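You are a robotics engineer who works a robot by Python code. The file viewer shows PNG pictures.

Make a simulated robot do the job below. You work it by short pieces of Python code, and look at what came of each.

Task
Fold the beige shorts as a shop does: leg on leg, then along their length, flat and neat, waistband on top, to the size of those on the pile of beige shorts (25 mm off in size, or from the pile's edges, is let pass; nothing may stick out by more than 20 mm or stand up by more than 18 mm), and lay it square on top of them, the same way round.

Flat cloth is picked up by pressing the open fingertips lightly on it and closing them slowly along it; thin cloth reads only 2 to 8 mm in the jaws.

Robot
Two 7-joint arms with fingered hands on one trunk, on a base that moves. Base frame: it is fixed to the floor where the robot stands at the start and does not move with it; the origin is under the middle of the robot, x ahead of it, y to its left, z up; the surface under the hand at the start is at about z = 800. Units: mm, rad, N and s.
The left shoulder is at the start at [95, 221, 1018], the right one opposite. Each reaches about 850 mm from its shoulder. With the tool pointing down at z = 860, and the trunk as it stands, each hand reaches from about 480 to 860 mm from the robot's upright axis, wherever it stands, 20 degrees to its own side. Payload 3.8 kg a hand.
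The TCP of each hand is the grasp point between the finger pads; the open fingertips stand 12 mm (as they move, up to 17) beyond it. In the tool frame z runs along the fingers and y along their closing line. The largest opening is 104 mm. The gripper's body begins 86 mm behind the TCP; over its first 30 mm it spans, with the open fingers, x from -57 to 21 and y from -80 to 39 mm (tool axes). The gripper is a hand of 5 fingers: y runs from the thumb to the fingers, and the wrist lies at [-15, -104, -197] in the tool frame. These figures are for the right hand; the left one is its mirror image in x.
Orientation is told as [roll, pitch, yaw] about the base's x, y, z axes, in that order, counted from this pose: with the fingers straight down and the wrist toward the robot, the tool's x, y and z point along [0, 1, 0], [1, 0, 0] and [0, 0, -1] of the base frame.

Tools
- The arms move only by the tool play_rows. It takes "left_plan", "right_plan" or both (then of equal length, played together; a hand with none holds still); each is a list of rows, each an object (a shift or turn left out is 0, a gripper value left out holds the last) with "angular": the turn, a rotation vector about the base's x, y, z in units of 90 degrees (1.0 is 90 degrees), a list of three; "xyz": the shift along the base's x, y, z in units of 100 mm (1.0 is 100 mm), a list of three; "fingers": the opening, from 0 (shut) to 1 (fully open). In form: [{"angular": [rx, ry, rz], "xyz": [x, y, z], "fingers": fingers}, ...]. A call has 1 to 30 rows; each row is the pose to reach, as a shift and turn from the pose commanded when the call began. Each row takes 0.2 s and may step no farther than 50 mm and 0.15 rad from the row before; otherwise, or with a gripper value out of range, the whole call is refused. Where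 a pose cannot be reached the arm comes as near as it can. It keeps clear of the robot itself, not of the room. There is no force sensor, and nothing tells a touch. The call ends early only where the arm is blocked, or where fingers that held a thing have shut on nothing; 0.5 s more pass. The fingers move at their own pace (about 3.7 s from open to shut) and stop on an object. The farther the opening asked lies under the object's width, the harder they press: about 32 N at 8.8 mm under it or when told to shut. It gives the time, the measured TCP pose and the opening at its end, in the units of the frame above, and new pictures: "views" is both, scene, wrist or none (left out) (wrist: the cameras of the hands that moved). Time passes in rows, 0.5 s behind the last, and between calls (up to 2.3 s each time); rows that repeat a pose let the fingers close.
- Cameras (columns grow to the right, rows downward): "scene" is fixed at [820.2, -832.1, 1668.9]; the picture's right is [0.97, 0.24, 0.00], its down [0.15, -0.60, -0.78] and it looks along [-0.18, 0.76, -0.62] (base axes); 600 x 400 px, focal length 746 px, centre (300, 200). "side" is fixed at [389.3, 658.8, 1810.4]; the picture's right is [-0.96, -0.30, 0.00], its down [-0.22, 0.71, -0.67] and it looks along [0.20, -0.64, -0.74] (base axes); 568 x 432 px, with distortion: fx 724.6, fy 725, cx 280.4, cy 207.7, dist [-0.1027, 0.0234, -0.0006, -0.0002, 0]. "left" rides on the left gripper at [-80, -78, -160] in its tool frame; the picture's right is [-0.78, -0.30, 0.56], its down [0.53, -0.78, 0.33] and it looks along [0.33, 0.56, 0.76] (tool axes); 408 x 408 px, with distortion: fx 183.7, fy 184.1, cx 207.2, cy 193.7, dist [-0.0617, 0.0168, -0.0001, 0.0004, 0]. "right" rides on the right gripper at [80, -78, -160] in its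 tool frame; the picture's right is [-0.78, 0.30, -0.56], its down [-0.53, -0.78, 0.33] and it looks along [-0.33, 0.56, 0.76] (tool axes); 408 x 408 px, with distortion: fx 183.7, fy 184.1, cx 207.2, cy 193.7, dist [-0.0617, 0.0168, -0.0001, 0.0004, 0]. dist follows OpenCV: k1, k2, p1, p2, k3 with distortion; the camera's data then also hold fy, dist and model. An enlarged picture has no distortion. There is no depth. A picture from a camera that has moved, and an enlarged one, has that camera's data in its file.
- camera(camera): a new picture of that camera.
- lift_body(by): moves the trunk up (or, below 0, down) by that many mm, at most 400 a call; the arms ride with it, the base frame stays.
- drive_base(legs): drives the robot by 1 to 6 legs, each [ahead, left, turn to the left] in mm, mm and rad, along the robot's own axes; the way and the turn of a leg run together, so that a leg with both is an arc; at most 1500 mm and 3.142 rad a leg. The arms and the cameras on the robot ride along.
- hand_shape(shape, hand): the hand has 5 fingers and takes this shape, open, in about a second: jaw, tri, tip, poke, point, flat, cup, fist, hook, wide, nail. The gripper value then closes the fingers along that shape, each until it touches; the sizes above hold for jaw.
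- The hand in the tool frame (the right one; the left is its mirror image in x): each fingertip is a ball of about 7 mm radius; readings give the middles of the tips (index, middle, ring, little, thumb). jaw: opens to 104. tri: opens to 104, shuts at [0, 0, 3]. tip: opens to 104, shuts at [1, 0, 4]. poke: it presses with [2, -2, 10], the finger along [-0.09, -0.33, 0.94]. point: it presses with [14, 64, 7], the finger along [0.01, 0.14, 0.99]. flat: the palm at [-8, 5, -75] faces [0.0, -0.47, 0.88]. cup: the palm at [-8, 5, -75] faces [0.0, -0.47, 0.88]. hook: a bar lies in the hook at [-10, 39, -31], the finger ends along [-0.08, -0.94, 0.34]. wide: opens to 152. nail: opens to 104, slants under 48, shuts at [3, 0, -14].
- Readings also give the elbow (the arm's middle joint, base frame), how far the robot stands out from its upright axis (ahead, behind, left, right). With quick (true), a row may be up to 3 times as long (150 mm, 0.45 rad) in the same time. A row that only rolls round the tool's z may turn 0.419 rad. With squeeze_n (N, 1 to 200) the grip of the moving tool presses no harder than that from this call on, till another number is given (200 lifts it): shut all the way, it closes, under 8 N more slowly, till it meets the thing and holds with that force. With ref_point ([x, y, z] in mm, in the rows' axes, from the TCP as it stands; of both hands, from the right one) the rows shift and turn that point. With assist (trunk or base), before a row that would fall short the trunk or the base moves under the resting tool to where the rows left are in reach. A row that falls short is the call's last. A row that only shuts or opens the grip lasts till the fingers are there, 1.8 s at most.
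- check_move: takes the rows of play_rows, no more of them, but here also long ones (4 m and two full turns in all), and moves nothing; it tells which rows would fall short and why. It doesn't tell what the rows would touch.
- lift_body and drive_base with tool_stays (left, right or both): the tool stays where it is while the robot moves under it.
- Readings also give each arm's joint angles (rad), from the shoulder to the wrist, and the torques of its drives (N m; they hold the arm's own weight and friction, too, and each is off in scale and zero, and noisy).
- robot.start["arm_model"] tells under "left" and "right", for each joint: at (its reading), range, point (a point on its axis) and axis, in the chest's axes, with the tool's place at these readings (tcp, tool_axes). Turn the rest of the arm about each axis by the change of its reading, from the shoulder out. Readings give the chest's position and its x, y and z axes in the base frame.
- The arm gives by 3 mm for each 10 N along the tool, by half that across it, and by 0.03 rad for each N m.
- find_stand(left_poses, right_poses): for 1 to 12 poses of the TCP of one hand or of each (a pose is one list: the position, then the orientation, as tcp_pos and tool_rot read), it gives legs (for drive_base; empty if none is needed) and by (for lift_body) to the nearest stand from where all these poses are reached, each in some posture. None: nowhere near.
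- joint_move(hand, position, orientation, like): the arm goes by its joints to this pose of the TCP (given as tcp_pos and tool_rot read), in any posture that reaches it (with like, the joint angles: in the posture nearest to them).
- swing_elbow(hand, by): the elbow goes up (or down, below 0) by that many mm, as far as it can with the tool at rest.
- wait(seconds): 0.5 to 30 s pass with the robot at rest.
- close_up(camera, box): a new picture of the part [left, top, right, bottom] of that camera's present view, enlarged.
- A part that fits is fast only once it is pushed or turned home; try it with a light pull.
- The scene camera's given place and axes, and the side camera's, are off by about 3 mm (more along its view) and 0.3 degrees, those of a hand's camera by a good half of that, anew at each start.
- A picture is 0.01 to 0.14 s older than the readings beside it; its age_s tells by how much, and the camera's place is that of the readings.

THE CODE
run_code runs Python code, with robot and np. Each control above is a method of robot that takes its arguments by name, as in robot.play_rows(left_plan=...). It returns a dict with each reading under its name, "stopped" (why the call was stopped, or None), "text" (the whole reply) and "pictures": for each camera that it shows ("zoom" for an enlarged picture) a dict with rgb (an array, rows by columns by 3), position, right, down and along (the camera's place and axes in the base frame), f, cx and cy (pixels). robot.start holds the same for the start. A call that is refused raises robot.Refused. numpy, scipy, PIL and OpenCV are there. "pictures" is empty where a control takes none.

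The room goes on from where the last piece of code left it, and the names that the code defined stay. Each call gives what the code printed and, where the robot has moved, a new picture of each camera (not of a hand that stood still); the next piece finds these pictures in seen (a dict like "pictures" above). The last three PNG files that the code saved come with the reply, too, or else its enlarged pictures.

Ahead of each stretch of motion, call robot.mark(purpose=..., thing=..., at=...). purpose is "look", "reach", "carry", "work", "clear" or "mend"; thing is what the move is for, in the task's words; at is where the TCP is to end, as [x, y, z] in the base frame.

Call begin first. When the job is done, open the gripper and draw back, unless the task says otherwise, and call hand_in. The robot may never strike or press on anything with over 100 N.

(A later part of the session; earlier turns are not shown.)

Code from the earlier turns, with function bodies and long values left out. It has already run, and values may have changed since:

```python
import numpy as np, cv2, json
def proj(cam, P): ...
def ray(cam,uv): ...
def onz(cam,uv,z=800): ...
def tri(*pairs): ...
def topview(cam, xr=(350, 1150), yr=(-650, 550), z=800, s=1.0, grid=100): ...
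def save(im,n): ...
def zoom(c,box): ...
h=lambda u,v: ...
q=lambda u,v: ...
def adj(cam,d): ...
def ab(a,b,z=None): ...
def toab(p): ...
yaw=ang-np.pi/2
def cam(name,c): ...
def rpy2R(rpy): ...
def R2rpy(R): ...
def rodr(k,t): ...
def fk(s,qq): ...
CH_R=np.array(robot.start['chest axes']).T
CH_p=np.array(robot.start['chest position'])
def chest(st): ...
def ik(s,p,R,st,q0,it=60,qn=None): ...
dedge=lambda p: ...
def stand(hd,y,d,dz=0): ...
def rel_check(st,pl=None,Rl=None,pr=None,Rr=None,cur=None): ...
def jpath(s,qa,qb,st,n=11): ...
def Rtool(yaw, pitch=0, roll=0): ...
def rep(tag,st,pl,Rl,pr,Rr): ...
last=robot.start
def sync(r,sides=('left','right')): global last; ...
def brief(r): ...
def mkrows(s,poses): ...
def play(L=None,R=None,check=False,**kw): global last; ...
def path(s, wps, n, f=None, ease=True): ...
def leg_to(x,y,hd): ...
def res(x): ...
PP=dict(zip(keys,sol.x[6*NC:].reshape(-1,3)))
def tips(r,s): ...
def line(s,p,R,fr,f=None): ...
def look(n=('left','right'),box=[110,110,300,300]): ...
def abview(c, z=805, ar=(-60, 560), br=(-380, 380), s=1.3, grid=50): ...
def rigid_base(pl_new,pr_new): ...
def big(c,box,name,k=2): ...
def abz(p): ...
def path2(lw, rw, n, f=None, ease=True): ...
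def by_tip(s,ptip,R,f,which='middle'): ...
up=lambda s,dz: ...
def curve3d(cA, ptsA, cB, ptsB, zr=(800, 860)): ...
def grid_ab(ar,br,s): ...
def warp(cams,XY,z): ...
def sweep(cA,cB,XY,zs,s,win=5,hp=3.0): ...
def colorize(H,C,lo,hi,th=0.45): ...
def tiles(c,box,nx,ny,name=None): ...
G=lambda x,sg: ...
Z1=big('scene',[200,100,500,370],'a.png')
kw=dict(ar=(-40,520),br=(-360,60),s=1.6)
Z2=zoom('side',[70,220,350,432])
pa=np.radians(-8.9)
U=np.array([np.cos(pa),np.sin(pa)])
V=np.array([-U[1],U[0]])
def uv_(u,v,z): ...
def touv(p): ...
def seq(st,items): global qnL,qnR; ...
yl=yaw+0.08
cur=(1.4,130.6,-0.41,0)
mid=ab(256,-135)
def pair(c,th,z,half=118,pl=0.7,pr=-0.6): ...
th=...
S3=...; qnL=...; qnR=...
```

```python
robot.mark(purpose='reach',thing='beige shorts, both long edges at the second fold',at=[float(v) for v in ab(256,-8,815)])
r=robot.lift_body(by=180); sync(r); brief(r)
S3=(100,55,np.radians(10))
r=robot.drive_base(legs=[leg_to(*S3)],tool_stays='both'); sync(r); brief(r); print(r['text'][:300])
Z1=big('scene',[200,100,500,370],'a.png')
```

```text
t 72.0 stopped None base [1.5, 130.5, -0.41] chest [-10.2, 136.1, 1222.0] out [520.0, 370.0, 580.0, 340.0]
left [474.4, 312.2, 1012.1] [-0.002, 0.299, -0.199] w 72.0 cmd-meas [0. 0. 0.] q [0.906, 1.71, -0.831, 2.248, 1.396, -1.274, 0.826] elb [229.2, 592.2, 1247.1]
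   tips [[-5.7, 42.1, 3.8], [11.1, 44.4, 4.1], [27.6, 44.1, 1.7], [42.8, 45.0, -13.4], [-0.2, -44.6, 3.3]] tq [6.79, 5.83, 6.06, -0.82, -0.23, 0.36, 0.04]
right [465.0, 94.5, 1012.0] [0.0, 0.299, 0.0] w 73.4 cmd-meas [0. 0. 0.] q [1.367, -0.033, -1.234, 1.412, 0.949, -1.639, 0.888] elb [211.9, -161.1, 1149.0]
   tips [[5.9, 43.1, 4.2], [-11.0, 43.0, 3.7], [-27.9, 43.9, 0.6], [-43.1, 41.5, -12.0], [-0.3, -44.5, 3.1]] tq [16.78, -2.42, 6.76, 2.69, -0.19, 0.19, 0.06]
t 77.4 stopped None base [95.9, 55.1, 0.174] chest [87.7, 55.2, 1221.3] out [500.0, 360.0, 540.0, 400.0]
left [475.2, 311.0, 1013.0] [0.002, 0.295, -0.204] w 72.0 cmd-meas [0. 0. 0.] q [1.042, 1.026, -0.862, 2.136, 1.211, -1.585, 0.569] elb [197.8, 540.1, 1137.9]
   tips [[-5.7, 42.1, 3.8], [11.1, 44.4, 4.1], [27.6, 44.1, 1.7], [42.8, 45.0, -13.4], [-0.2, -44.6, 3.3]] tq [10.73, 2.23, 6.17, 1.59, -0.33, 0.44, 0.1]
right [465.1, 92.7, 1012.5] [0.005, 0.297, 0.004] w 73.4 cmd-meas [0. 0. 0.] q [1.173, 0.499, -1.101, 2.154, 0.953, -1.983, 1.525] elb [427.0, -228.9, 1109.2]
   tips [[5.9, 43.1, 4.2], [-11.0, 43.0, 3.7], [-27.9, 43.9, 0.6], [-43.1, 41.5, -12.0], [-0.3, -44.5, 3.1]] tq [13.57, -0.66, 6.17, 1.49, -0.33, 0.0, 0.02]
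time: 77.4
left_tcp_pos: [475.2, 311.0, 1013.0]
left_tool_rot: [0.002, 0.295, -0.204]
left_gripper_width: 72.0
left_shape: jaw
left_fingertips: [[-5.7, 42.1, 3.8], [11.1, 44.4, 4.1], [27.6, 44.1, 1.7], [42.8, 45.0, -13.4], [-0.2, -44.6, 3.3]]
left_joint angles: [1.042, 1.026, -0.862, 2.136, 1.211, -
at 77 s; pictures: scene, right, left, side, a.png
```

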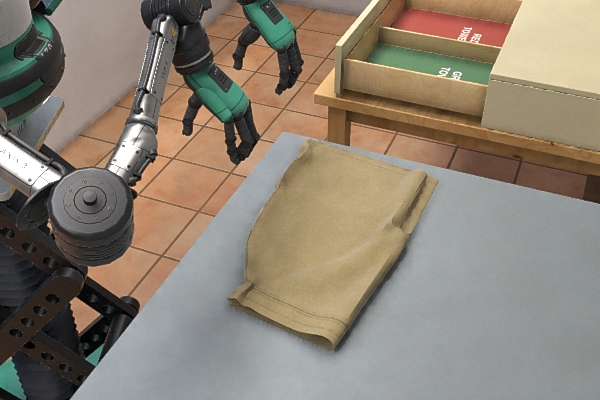

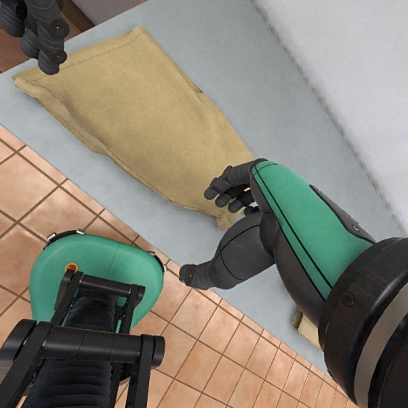

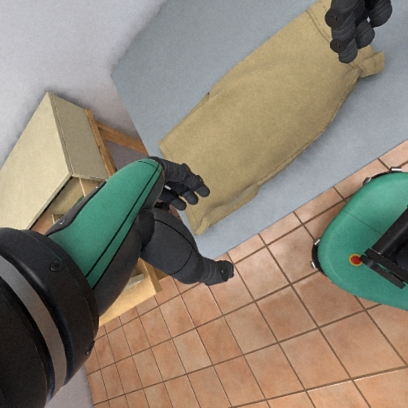

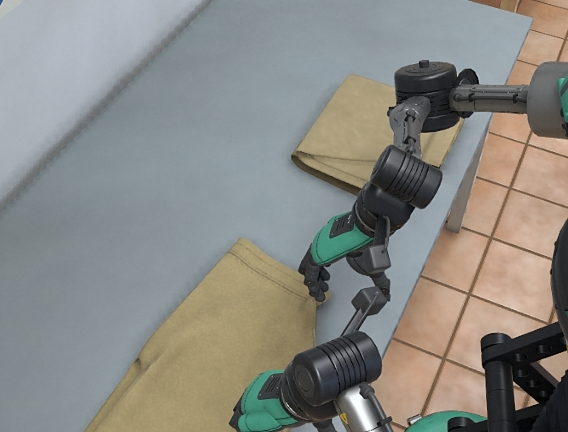

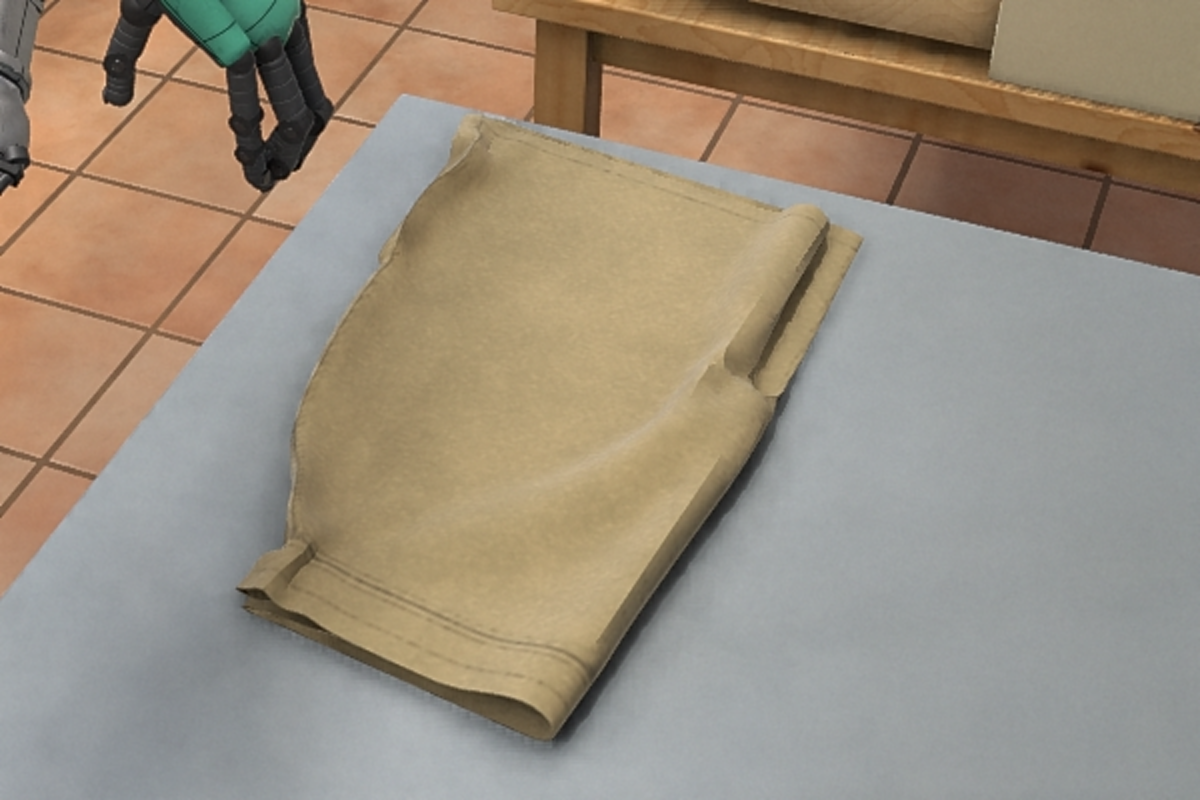

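```python
def set_chest(r):
    global CH_R,CH_p
    x,y,hd=r['robot x, y, heading']; Rz=rodr([0,0,1],-hd)
    CH_R=Rz@np.array(r['chest axes']).T; CH_p=Rz@(np.array(r['chest position'])-[x,y,0])
set_chest(last); print(CH_p,CH_R,last['trunk travel left (down, up)'])
qnL=np.array(last['left_joint angles']); qnR=np.array(last['right_joint angles'])
S3=(*last['robot x, y, heading'],0)
seq(S3,[('hover',ab(256,-266,850),Rtool(yl,0.14),ab(256,-8,850),Rtool(yaw,-0.14)),
     ('grip0',ab(256,-266,813),Rtool(yl,0.14),ab(256,-8,813),Rtool(yaw,-0.14)),
     ('grip',ab(256,-252,813),Rtool(yl,0.38),ab(256,-22,813),Rtool(yaw,-0.38)),
     ('lift',*pair(mid,yaw,950,pl=0.5,pr=-0.35)),('lift2',*pair(mid+[10,0],yaw-0.2,1110,pl=0.6,pr=-0.3)),
     ('turn',*pair(mid+[-20,-10],yaw-0.6,1110,pl=0.6,pr=-0.3)),('turn2',*pair(np.array([600,150]),np.radians(-79),1110,pl=0.6,pr=-0.3))])
for S4 in [stand(-9,-345,270,0),stand(-9,-345,230,0)]:
        print(S4)
        seq(S4,[('high',*pair(uv_(410,-365,0)[:2],th,1080,pl=0.6,pr=-0.3)),('mid',*pair(uv_(550,-365,0)[:2],th,985,pl=0.65,pr=-0.45)),('end',*pair(uv_(696,-365,0)[:2],th,858))])
Z5=big('right',[0,20,260,240],'b.png',2.5); Z3=big('left',[150,0,408,260],'c.png',2.5)
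```

```text
[  -8.06    1.52 1221.3 ] [[ 1.    0.    0.07]
 [-0.    1.    0.  ]
 [-0.07 -0.    1.  ]] [-293.0, 164.0]
hover | L 0 [ 0.61  0.86 -1.06  2.11  0.31 -1.    0.84] [ 171.  502. 1046.] | R 5 [ 1.32 -0.21 -1.27  0.27  0.67 -1.09  1.1 ] [ 414.  -23. 1139.]
grip0 | L 0 [ 0.51  0.81 -1.02  2.02  0.24 -0.93  0.82] [ 160.  490. 1026.] | R 17 [ 1.25 -0.15 -1.32  0.36  0.65 -1.06  1.17] [ 414.  -39. 1116.]
grip | L 0 [ 0.31  0.79 -0.92  2.01 -0.13 -0.7   0.96] [ 124.  479. 1006.] | R 37 [ 1.26 -0.12 -1.25  0.36  0.83 -1.17  1.02] [ 419.  -47. 1121.]
lift | L 0 [ 0.38  0.91 -0.79  2.33  0.03 -0.88  0.92] [ 129.  507. 1038.] | R 12 [ 1.55 -0.28 -1.26  0.07  1.   -1.29  0.85] [ 415.   -3. 1201.]
lift2 | L 0 [ 0.76  1.14 -0.66  2.37  0.74 -0.76  0.66] [ 150.  552. 1126.] | R 7 [ 1.79 -0.14 -1.34  0.31  1.1  -1.6   1.08] [ 429.  -38. 1267.]
turn | L 0 [ 0.64  1.11 -0.44  2.09  1.73 -0.71 -0.42] [ 142.  549. 1114.] | R 0 [ 1.95  0.23 -1.76  1.02  1.55 -1.72  1.8 ] [ 446. -147. 1301.]
turn2 | L 0 [ 0.85  0.65 -0.36  1.55  1.93 -1.4  -0.94] [ 244.  479. 1068.] | R 0 [ 2.14  0.43 -1.93  1.45  1.82 -1.77  2.46] [ 426. -208. 1341.]
(np.float64(68.31852104279727), -345, np.float64(-0.15707963267948966), 0)
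high | L 0 [ 0.01  0.8   0.11  2.46  1.88 -1.2  -0.72] [ 184.   76. 1016.] | R 0 [ 2.39  0.87 -1.98  2.41  1.97 -1.71  2.97] [ 191. -795. 1353.]
mid | L 0 [ 0.34  0.61 -0.24  1.84  1.83 -1.26 -1.1 ] [251.  14. 991.] | R 0 [ 1.79  0.86 -1.76  1.98  1.54 -1.63  2.68] [ 241. -800. 1244.]
end | L 0 [ 0.88  0.21 -0.29  0.57  1.72 -1.46 -1.77] [ 367. -115. 1040.] | R 0 [ 1.31  0.54 -1.44  1.18  1.29 -1.45  2.21] [ 294. -730. 1136.]
(np.float64(108.86294501564316), -345, np.float64(-0.15707963267948966), 0)
high | L 23 [-0.03  0.71  0.13  2.48  1.9  -1.32 -0.72] [213.  58. 997.] | R 12 [ 2.57  0.84 -2.09  2.48  2.1  -1.64  2.97] [ 212. -786. 1382.]
mid | L 0 [ 0.2   0.64 -0.18  2.    1.81 -1.23 -1.06] [260.  27. 986.] | R 0 [ 1.79  0.95 -1.76  2.14  1.53 -1.65  2.75] [ 260. -815. 1241.]
end | L 0 [ 0.65  0.3  -0.32  0.97  1.78 -1.39 -1.62] [362. -81. 998.] | R 0 [ 1.28  0.68 -1.44  1.42  1.27 -1.46  2.31] [ 308. -761. 1134.]
at 77 s; pictures: b.png, c.png
```

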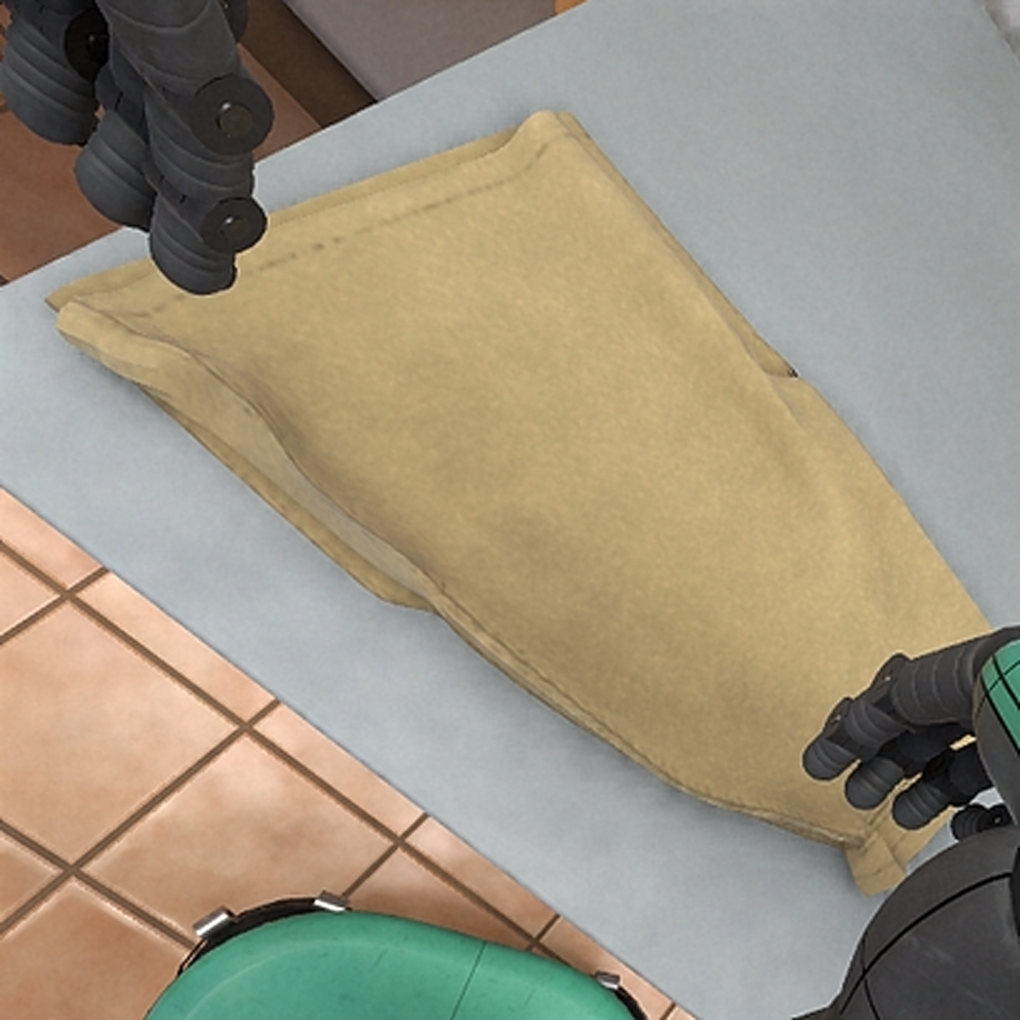

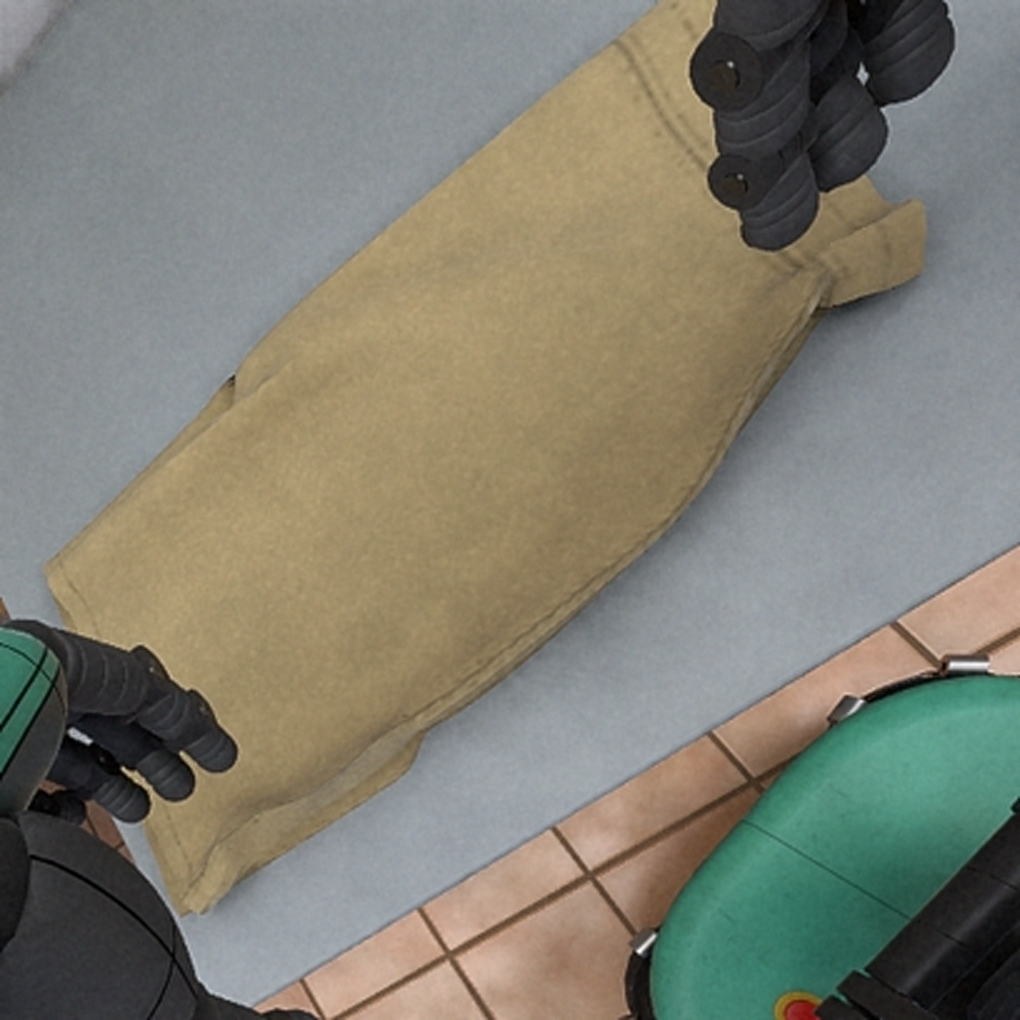

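```python
x,y,hd=last['robot x, y, heading']; Rz=rodr([0,0,1],hd)
def onlocal_y(c,uv,yl_):
    o,d=ray(c,uv); o=Rz.T@(o-[x,y,0]); d=Rz.T@d; return o+d*(yl_-o[1])/d[1]
sd=cam('side',seen['side'])
print('side, right end of upper bar',onlocal_y(sd,(481,345),-120),onlocal_y(sd,(495,345),-120))
print('right cam, upper bar',onlocal_y(seen['right'],(152,336),-125),onlocal_y(seen['right'],(152,350),-125),onlocal_y(seen['right'],(15,335),125))
print('lower bar',onlocal_y(seen['right'],(135,284),-125))
for S in [(165,62,np.radians(12),0),(180,65,np.radians(12),0)]:
    print(S,dedge(S)); qnL=np.array(last['left_joint angles']); qnR=np.array(last['right_joint angles'])
    seq(S,[('grip0',ab(256,-266,813),Rtool(yl,0.14),ab(256,-8,813),Rtool(yaw,-0.14)),
     ('grip',ab(256,-252,813),Rtool(yl,0.38),ab(256,-22,813),Rtool(yaw,-0.38)),
     ('lift',*pair(mid,yaw,950,pl=0.5,pr=-0.35)),('lift2',*pair(mid+[10,0],yaw-0.2,1110,pl=0.6,pr=-0.3)),
     ('turn',*pair(mid+[-10,-10],yaw-0.6,1110,pl=0.6,pr=-0.3)),('turn2',*pair(np.array([630,150]),np.radians(-77),1110,pl=0.6,pr=-0.3))])
```

```text
side, right end of upper bar [ 141.01 -120.    777.18] [ 118.65 -120.    781.3 ]
right cam, upper bar [ 106.55 -125.    713.45] [  92.64 -125.    742.21] [122.61 125.   780.65]
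lower bar [  93.32 -125.    308.22]
(165, 62, np.float64(0.20943951023931956), 0) 241.090410950174
grip0 | L 0 [ 0.41  0.9  -1.08  2.21  0.1  -0.97  0.92] [ 184.  511. 1032.] | R 0 [ 1.14  0.16 -1.32  1.    0.56 -1.32  1.41] [ 499. -111. 1083.]
grip | L 0 [ 0.18  0.88 -0.97  2.17 -0.3  -0.75  1.07] [ 146.  499. 1016.] | R 0 [ 1.21  0.11 -1.34  0.82  0.88 -1.31  1.25] [ 505.  -95. 1101.]
lift | L 8 [ 0.32  1.02 -0.9   2.48 -0.13 -0.91  1.07] [ 160.  531. 1057.] | R 0 [ 1.53  0.24 -1.53  1.07  1.18 -1.46  1.35] [ 532. -127. 1187.]
lift2 | L 22 [ 1.13  1.36 -1.04  2.48  0.83 -0.61  0.79] [ 173.  577. 1189.] | R 0 [ 1.92  0.26 -1.69  1.1   1.49 -1.63  1.5 ] [ 524. -136. 1295.]
turn | L 0 [ 0.87  1.42 -0.79  2.28  1.96 -0.45 -0.48] [ 151.  578. 1189.] | R 0 [ 2.06  0.43 -1.83  1.43  1.65 -1.71  2.02] [ 512. -187. 1325.]
turn2 | L 0 [ 0.74  0.7  -0.32  1.75  1.92 -1.33 -0.86] [ 272.  498. 1056.] | R 0 [ 2.2   0.55 -1.95  1.67  1.84 -1.76  2.54] [ 492. -225. 1349.]
(180, 65, np.float64(0.20943951023931956), 0) 226.78180641279434
grip0 | L 0 [ 0.37  0.92 -1.08  2.25  0.05 -0.98  0.95] [ 191.  516. 1034.] | R 0 [ 1.12  0.21 -1.34  1.1   0.56 -1.36  1.46] [ 514. -122. 1079.]
grip | L 0 [ 0.15  0.9  -0.97  2.21 -0.35 -0.76  1.1 ] [ 152.  504. 1019.] | R 0 [ 1.2   0.18 -1.36  0.95  0.88 -1.34  1.31] [ 522. -111. 1098.]
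lift | L 19 [ 0.39  1.07 -1.01  2.48 -0.2  -0.89  1.17] [ 179.  541. 1069.] | R 0 [ 1.54  0.29 -1.56  1.17  1.2  -1.47  1.41] [ 548. -137. 1190.]
lift2 | L 33 [ 1.36  1.4  -1.26  2.48  0.92 -0.56  0.76] [ 182.  582. 1205.] | R 0 [ 1.95  0.31 -1.71  1.2   1.51 -1.63  1.56] [ 538. -146. 1301.]
turn | L 0 [ 1.07  1.5  -1.01  2.34  2.03 -0.4  -0.52] [ 152.  582. 1207.] | R 0 [ 2.08  0.46 -1.84  1.5   1.66 -1.71  2.07] [ 524. -193. 1329.]
turn2 | L 0 [ 0.69  0.74 -0.3   1.82  1.94 -1.31 -0.84] [ 274.  507. 1055.] | R 0 [ 2.23  0.57 -1.96  1.73  1.86 -1.75  2.58] [ 503. -230. 1353.]
at 77 s; pictures: none, as the robot has not moved
```

```python
r=robot.drive_base(legs=[leg_to(162,62,np.radians(12))]); sync(r); set_chest(r)
L,R=path2([(ab(300,-275,960),Rtool(yl,-0.1)),(ab(256,-262,842),Rtool(yl,0.14))],[(ab(205,-90,965),Rtool(yaw+0.12,-0.2)),(ab(256,-8,846),Rtool(yaw,-0.14))],16,f=0.28)
t=play(L,R,check=True)
if 'every row' in t:
    r=play(L,R)
    Z1=big('scene',[230,130,450,330],'a.png')
    Z3=big('left',[130,140,290,300],'b.png')
    Z5=big('right',[120,140,280,300],'c.png')
```

```text
every row is in reach
left fingertips at the last pose, as now bent (base frame): [[563.0, 202.0, 844.0], [568.0, 218.0, 844.0], [571.0, 235.0, 847.0], [573.0, 249.0, 861.0], [479.0, 226.0, 833.0]]
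right fingertips at the last pose, as now bent (base frame): [[807.0, 137.0, 836.0], [802.0, 121.0, 836.0], [799.0, 104.0, 840.0], [794.0, 91.0, 852.0], [722.0, 157.0, 849.0]]
t 82.6 stopped None base [162.5, 64.1, 0.208] chest [154.0, 61.9, 1222.0] out [660.0, 390.0, 510.0, 360.0]
left [521.6, 216.5, 842.0] [0.002, -0.136, -0.213] w 29.9 cmd-meas [1.6 0.3 0. ] q [0.567, 0.937, -1.171, 2.264, 0.173, -1.028, 0.972] elb [201.9, 522.0, 1053.1]
   tips [[-7.3, 21.0, 4.3], [11.3, 22.5, 3.8], [28.1, 22.0, 1.0], [43.3, 24.6, -11.8], [-0.4, -22.8, 3.5]] tq [7.81, 1.68, 4.67, 4.97, -0.69, 0.54, 0.11]
right [765.2, 143.7, 846.7] [-0.005, 0.14, -0.292] w 31.3 cmd-meas [ 1.1 -0.3 -0.7] q [1.243, 0.202, -1.419, 1.072, 0.688, -1.363, 1.449] elb [509.1, -120.2, 1110.1]
   tips [[5.8, 22.0, 4.1], [-10.1, 21.9, 4.1], [-28.9, 22.2, 0.1], [-42.3, 23.2, -13.0], [-0.1, -22.4, 2.6]] tq [18.33, -0.58, 5.53, 2.51, -0.58, 0.13, 0.08]
at 83 s; pictures: scene, right, left, side, a.png, b.png, c.png
```

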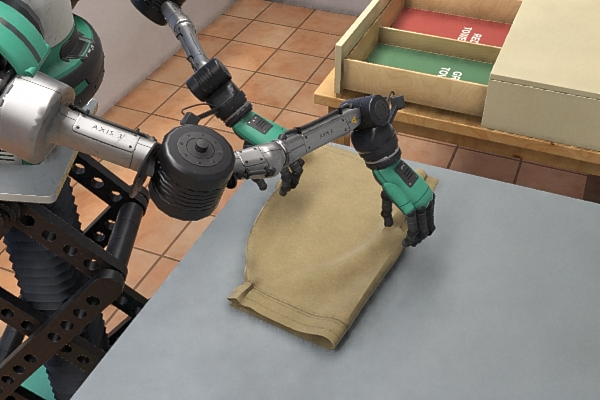

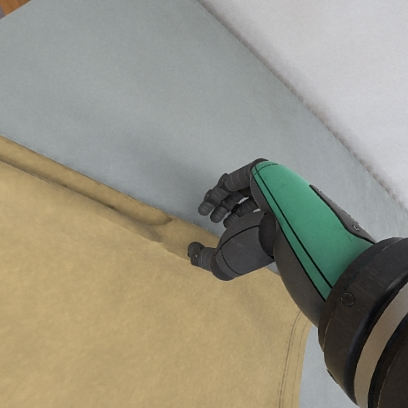

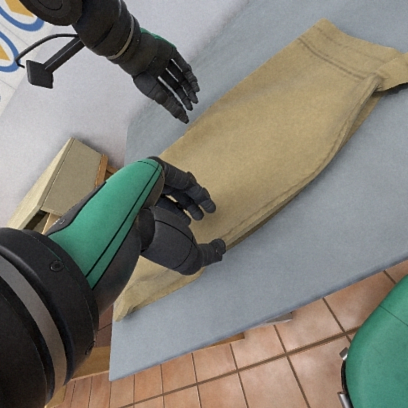

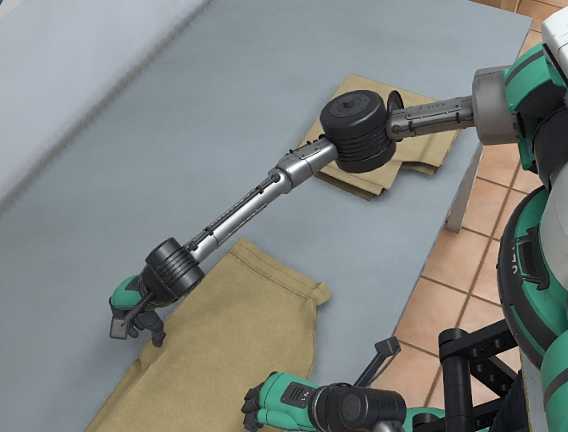

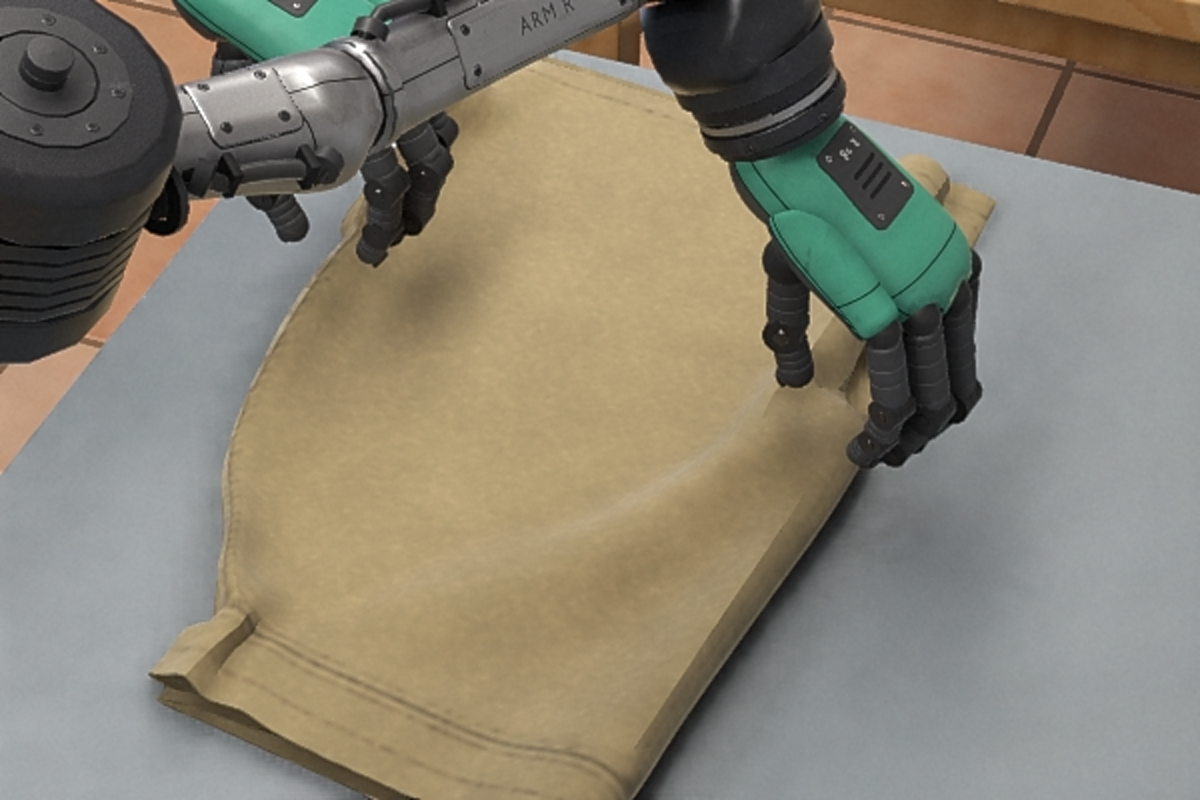

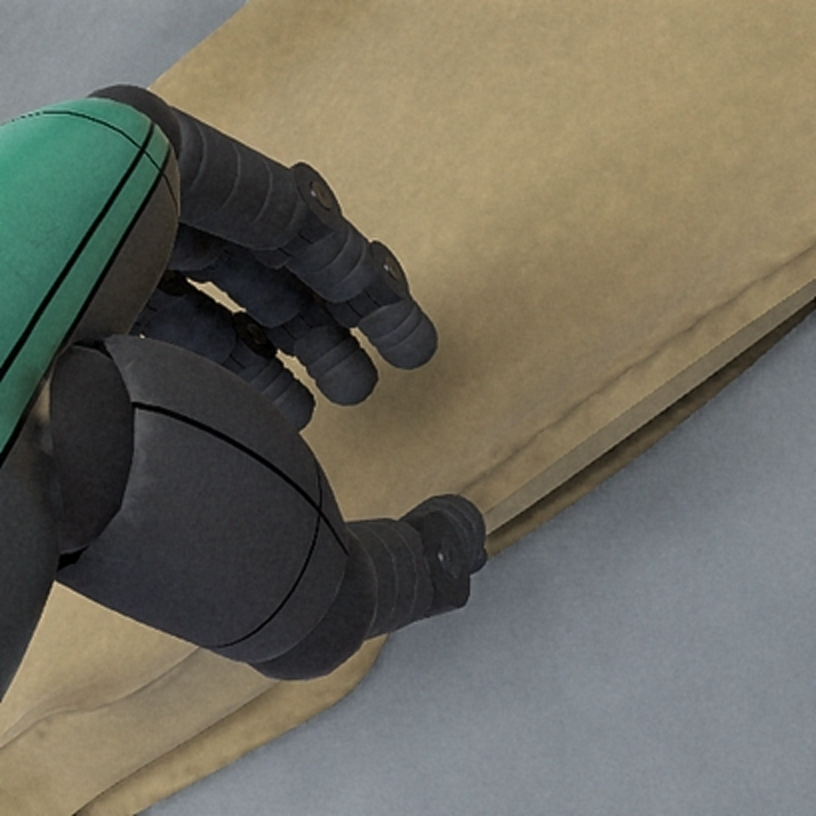

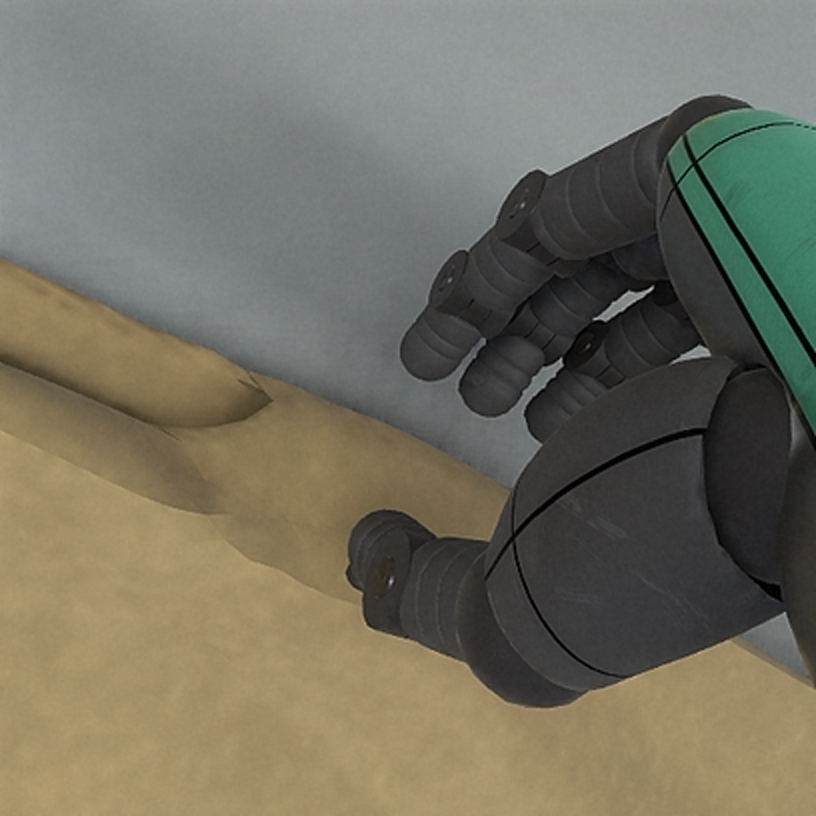

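```python
for s,Z,pts,zs in (('left',Z3,[(388,638),(490,560),(640,450),(812,312)],(802,805)),('right',Z5,[(272,400),(255,372),(380,420),(508,490),(810,686)],(808,814,820))):
    T=tips(last,s); print(s,'tips',[abz(t).tolist() for t in T])
    for zz in zs: print('  z',zz,[toab(onz(Z,h(*p),zz)).round(0).tolist() for p in pts])
print('top edge left',[toab(onz(Z3,h(*p),818)).round(0).tolist() for p in [(490,508),(650,400),(812,283)]])
print('waist edge by right cam',[abz(onz(seen['right'],p,806)).tolist() for p in [(309,330),(301,400)]], 'by left',abz(onz(seen['left'],(324,19),818)),abz(onz(seen['left'],(390,48),812)))
```

```text
left tips [[250.0, -242.0, 841.0], [268.0, -242.0, 841.0], [285.0, -244.0, 844.0], [300.0, -244.0, 857.0], [253.0, -285.0, 835.0]]
  z 802 [[296.0, -285.0], [264.0, -277.0], [221.0, -267.0], [175.0, -255.0]]
  z 805 [[294.0, -286.0], [262.0, -278.0], [220.0, -269.0], [175.0, -256.0]]
right tips [[262.0, 12.0, 840.0], [246.0, 12.0, 840.0], [227.0, 13.0, 844.0], [214.0, 16.0, 857.0], [256.0, -32.0, 847.0]]
  z 808 [[279.0, -7.0], [286.0, -3.0], [252.0, 2.0], [210.0, 4.0], [82.0, 1.0]]
  z 814 [[281.0, -9.0], [288.0, -5.0], [254.0, 0.0], [213.0, 2.0], [89.0, -1.0]]
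  z 820 [[283.0, -10.0], [289.0, -7.0], [257.0, -1.0], [217.0, 0.0], [96.0, -3.0]]
top edge left [[252.0, -273.0], [210.0, -266.0], [172.0, -258.0]]
waist edge by right cam [[-21.0, -54.0, 806.0], [-22.0, -146.0, 806.0]] by left [  1. -11. 818.] [   8. -147.  812.]
at 83 s; pictures: none, as the robot has not moved
```

```python
def by_tips(s,a,bf,zf,bt,zt,yw):
    d=np.hypot(bf-bt,zf-zt); f_=max(0,(d-15)/104)
    zoff=(4.1,3.5) if s=='left' else (4.1,2.6)
    pitch=np.arctan2(zf-zt,bf-bt)+np.arctan2(zoff[0]-zoff[1],d)
    R_=Rtool(yw,pitch); 
    if s=='left': p=ab(a,bf,zf)-R_@np.array([0,7+52*f_,zoff[0]])
    else: p=ab(a,bt,zt)-R_@np.array([0,-8-52*f_,zoff[1]])
    return (p,R_,f_)
gl=by_tips('left',258,-241,812.5,-285,806,yl); gr=by_tips('right',256,12,806,-30,813,yaw)
print(gl[0],gl[2],gr[0],gr[2])
fr=[0.3,0.6,0.82,0.94,1]
r=play(line('left',gl[0],gl[1],fr),line('right',gr[0],gr[1],fr))
Z3=big('left',[130,140,290,300],'b.png')
Z5=big('right',[120,140,280,300],'c.png')
```

```text
[522.24 217.32 813.08] 0.28343771550973246 [766.28 143.4  812.75] 0.26518593953930325
t 84.2 stopped None base [162.5, 64.2, 0.208] chest [153.9, 61.8, 1221.8] out [660.0, 390.0, 500.0, 360.0]
left [521.0, 216.9, 813.7] [-0.002, -0.159, -0.213] w 29.9 cmd-meas [ 1.2  0.4 -0.6] q [0.508, 0.923, -1.185, 2.201, 0.07, -0.946, 1.007] elb [194.0, 517.9, 1044.1]
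   tips [[-7.3, 21.0, 4.3], [11.3, 22.5, 3.8], [28.1, 22.0, 1.0], [43.3, 24.6, -11.8], [-0.4, -22.8, 3.5]] tq [8.24, 1.35, 4.5, 5.27, -0.59, 0.4, 0.03]
right [764.5, 143.4, 812.9] [0.0, 0.131, -0.29] w 31.3 cmd-meas [ 1.8  0.  -0.1] q [1.211, 0.176, -1.466, 1.005, 0.67, -1.283, 1.475] elb [503.9, -113.1, 1099.0]
   tips [[5.8, 22.0, 4.1], [-10.1, 21.9, 4.1], [-28.9, 22.2, 0.1], [-42.3, 23.2, -13.0], [-0.1, -22.4, 2.6]] tq [18.65, -0.64, 5.4, 2.25, -0.49, 0.0, 0.02]
at 84 s; pictures: scene, right, left, side, b.png, c.png
```

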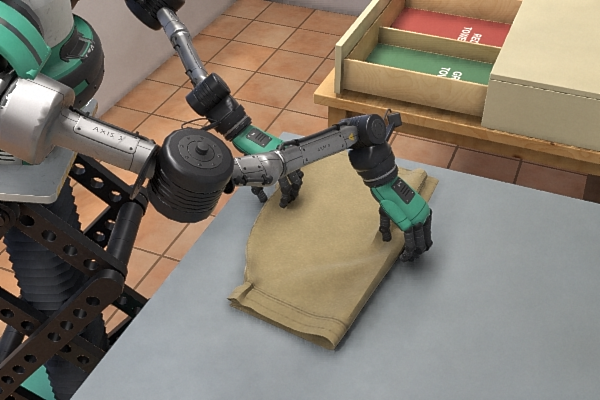

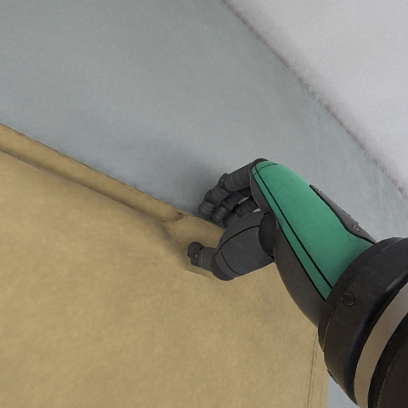

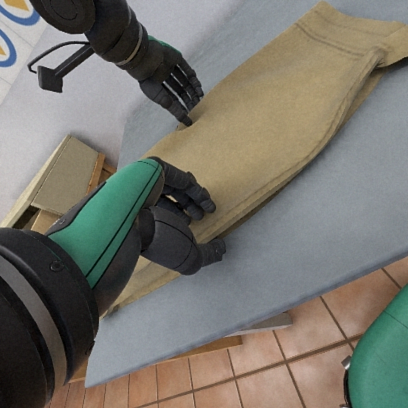

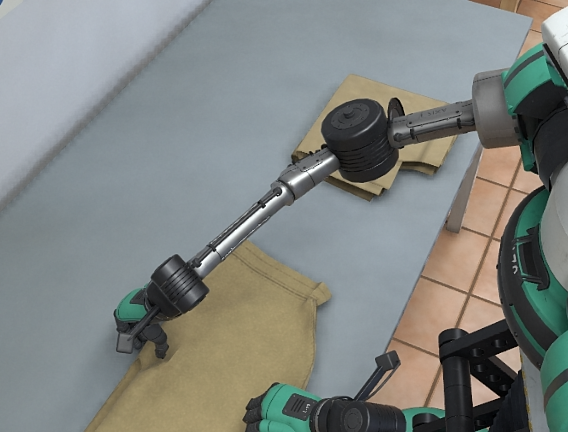

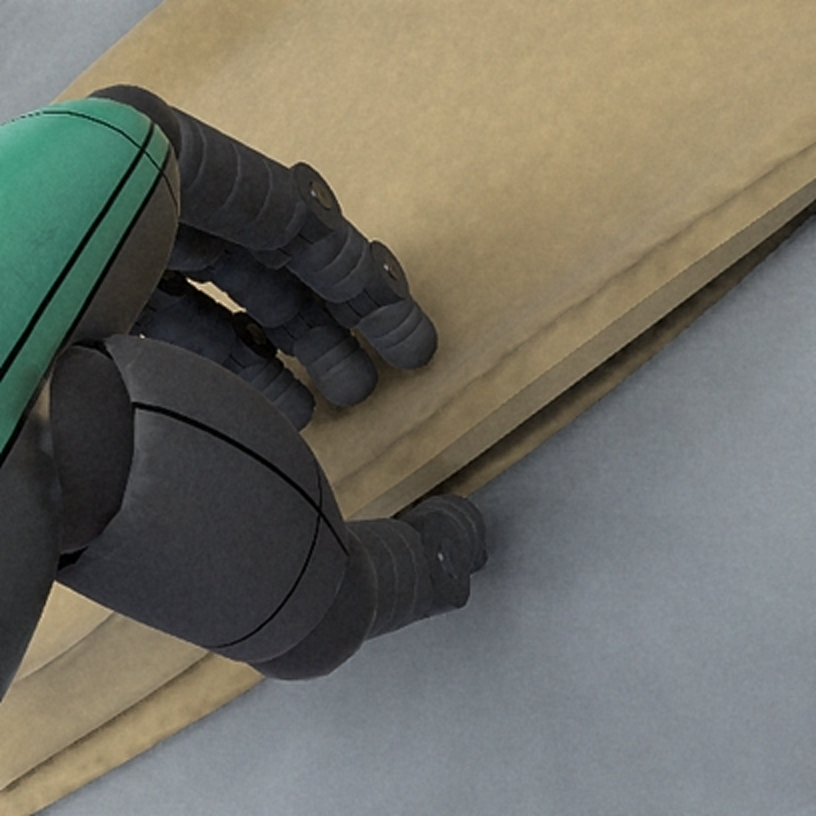

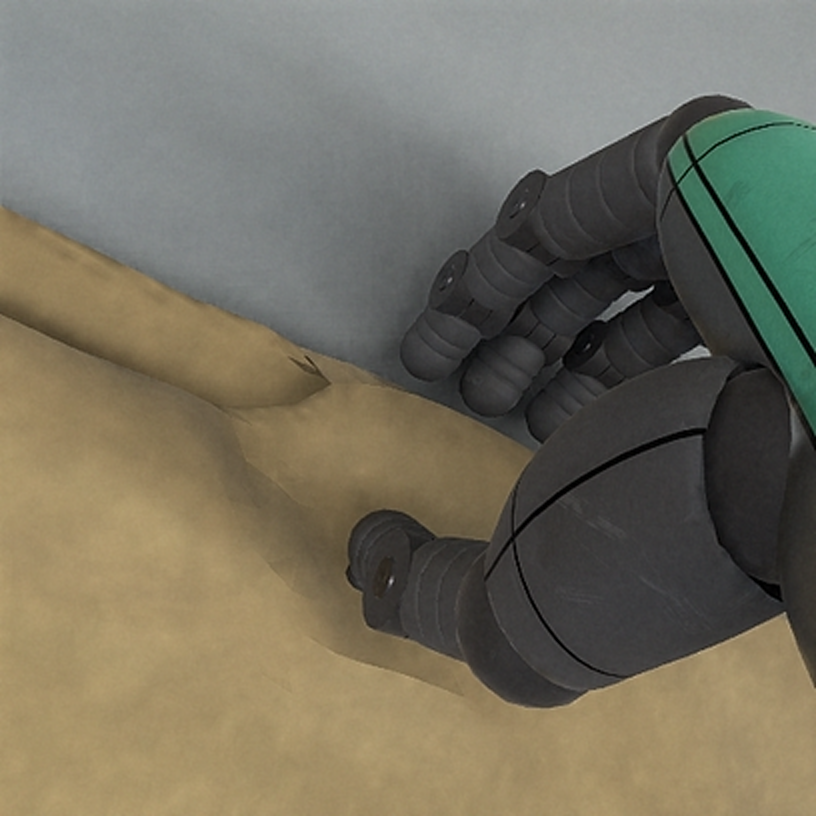

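```python
L=[];R=[]
for k in (0,0,0.14,0.28,0.42,0.56,0.70,0.85,1.0):
    L.append(by_tips('left',258,-241,810.5,-285+k*29.5,804,yl)); R.append(by_tips('right',256,12-k*28.6,804,-30,811,yaw))
L[-1]=L[-1][:2]+(0,);R[-1]=R[-1][:2]+(0,)
L+= [L[-1]]*2; R+=[R[-1]]*2
print([round(l[2],2) for l in L],[round(l[2],2) for l in R])
r=play(L,R)
Z1=big('scene',[230,130,450,330],'a.png')
Z3=big('left',[130,140,290,300],'b.png')
Z5=big('right',[120,140,280,300],'c.png')
```

```text
[np.float64(0.28), np.float64(0.28), np.float64(0.24), np.float64(0.21), np.float64(0.17), np.float64(0.13), np.float64(0.09), np.float64(0.05), 0, 0, 0] [np.float64(0.27), np.float64(0.27), np.float64(0.23), np.float64(0.19), np.float64(0.15), np.float64(0.11), np.float64(0.08), np.float64(0.04), 0, 0, 0]
t 87.6 stopped None base [162.5, 64.2, 0.208] chest [153.4, 62.0, 1220.9] out [660.0, 390.0, 510.0, 360.0]
left [534.8, 214.1, 811.6] [0.0, -0.457, -0.213] w 4.6 cmd-meas [ 0.8  0.3 -0.7] q [0.3, 0.927, -1.126, 2.145, -0.496, -0.724, 1.318] elb [158.1, 510.9, 1028.9]
   tips [[-7.2, 12.8, 4.9], [12.0, 9.5, 3.0], [27.6, 4.7, 1.0], [42.9, 6.4, -12.1], [-1.8, 1.8, -2.3]] tq [6.8, 1.71, 3.53, 5.51, -0.53, 0.17, 0.03]
right [751.2, 147.1, 811.9] [0.002, 0.377, -0.292] w 5.8 cmd-meas [ 2.2  0.2 -1.5] q [1.213, 0.115, -1.347, 0.819, 0.887, -1.306, 1.25] elb [502.9, -95.1, 1102.0]
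   tips [[14.4, 8.6, 3.3], [-10.9, 11.8, 3.8], [-28.2, 6.1, 0.1], [-43.8, 7.0, -12.6], [-0.2, 4.0, -2.1]] tq [17.33, -0.25, 3.85, 1.92, -0.18, -0.17, 0.01]
at 88 s; pictures: scene, right, left, side, a.png, b.png, c.png
```

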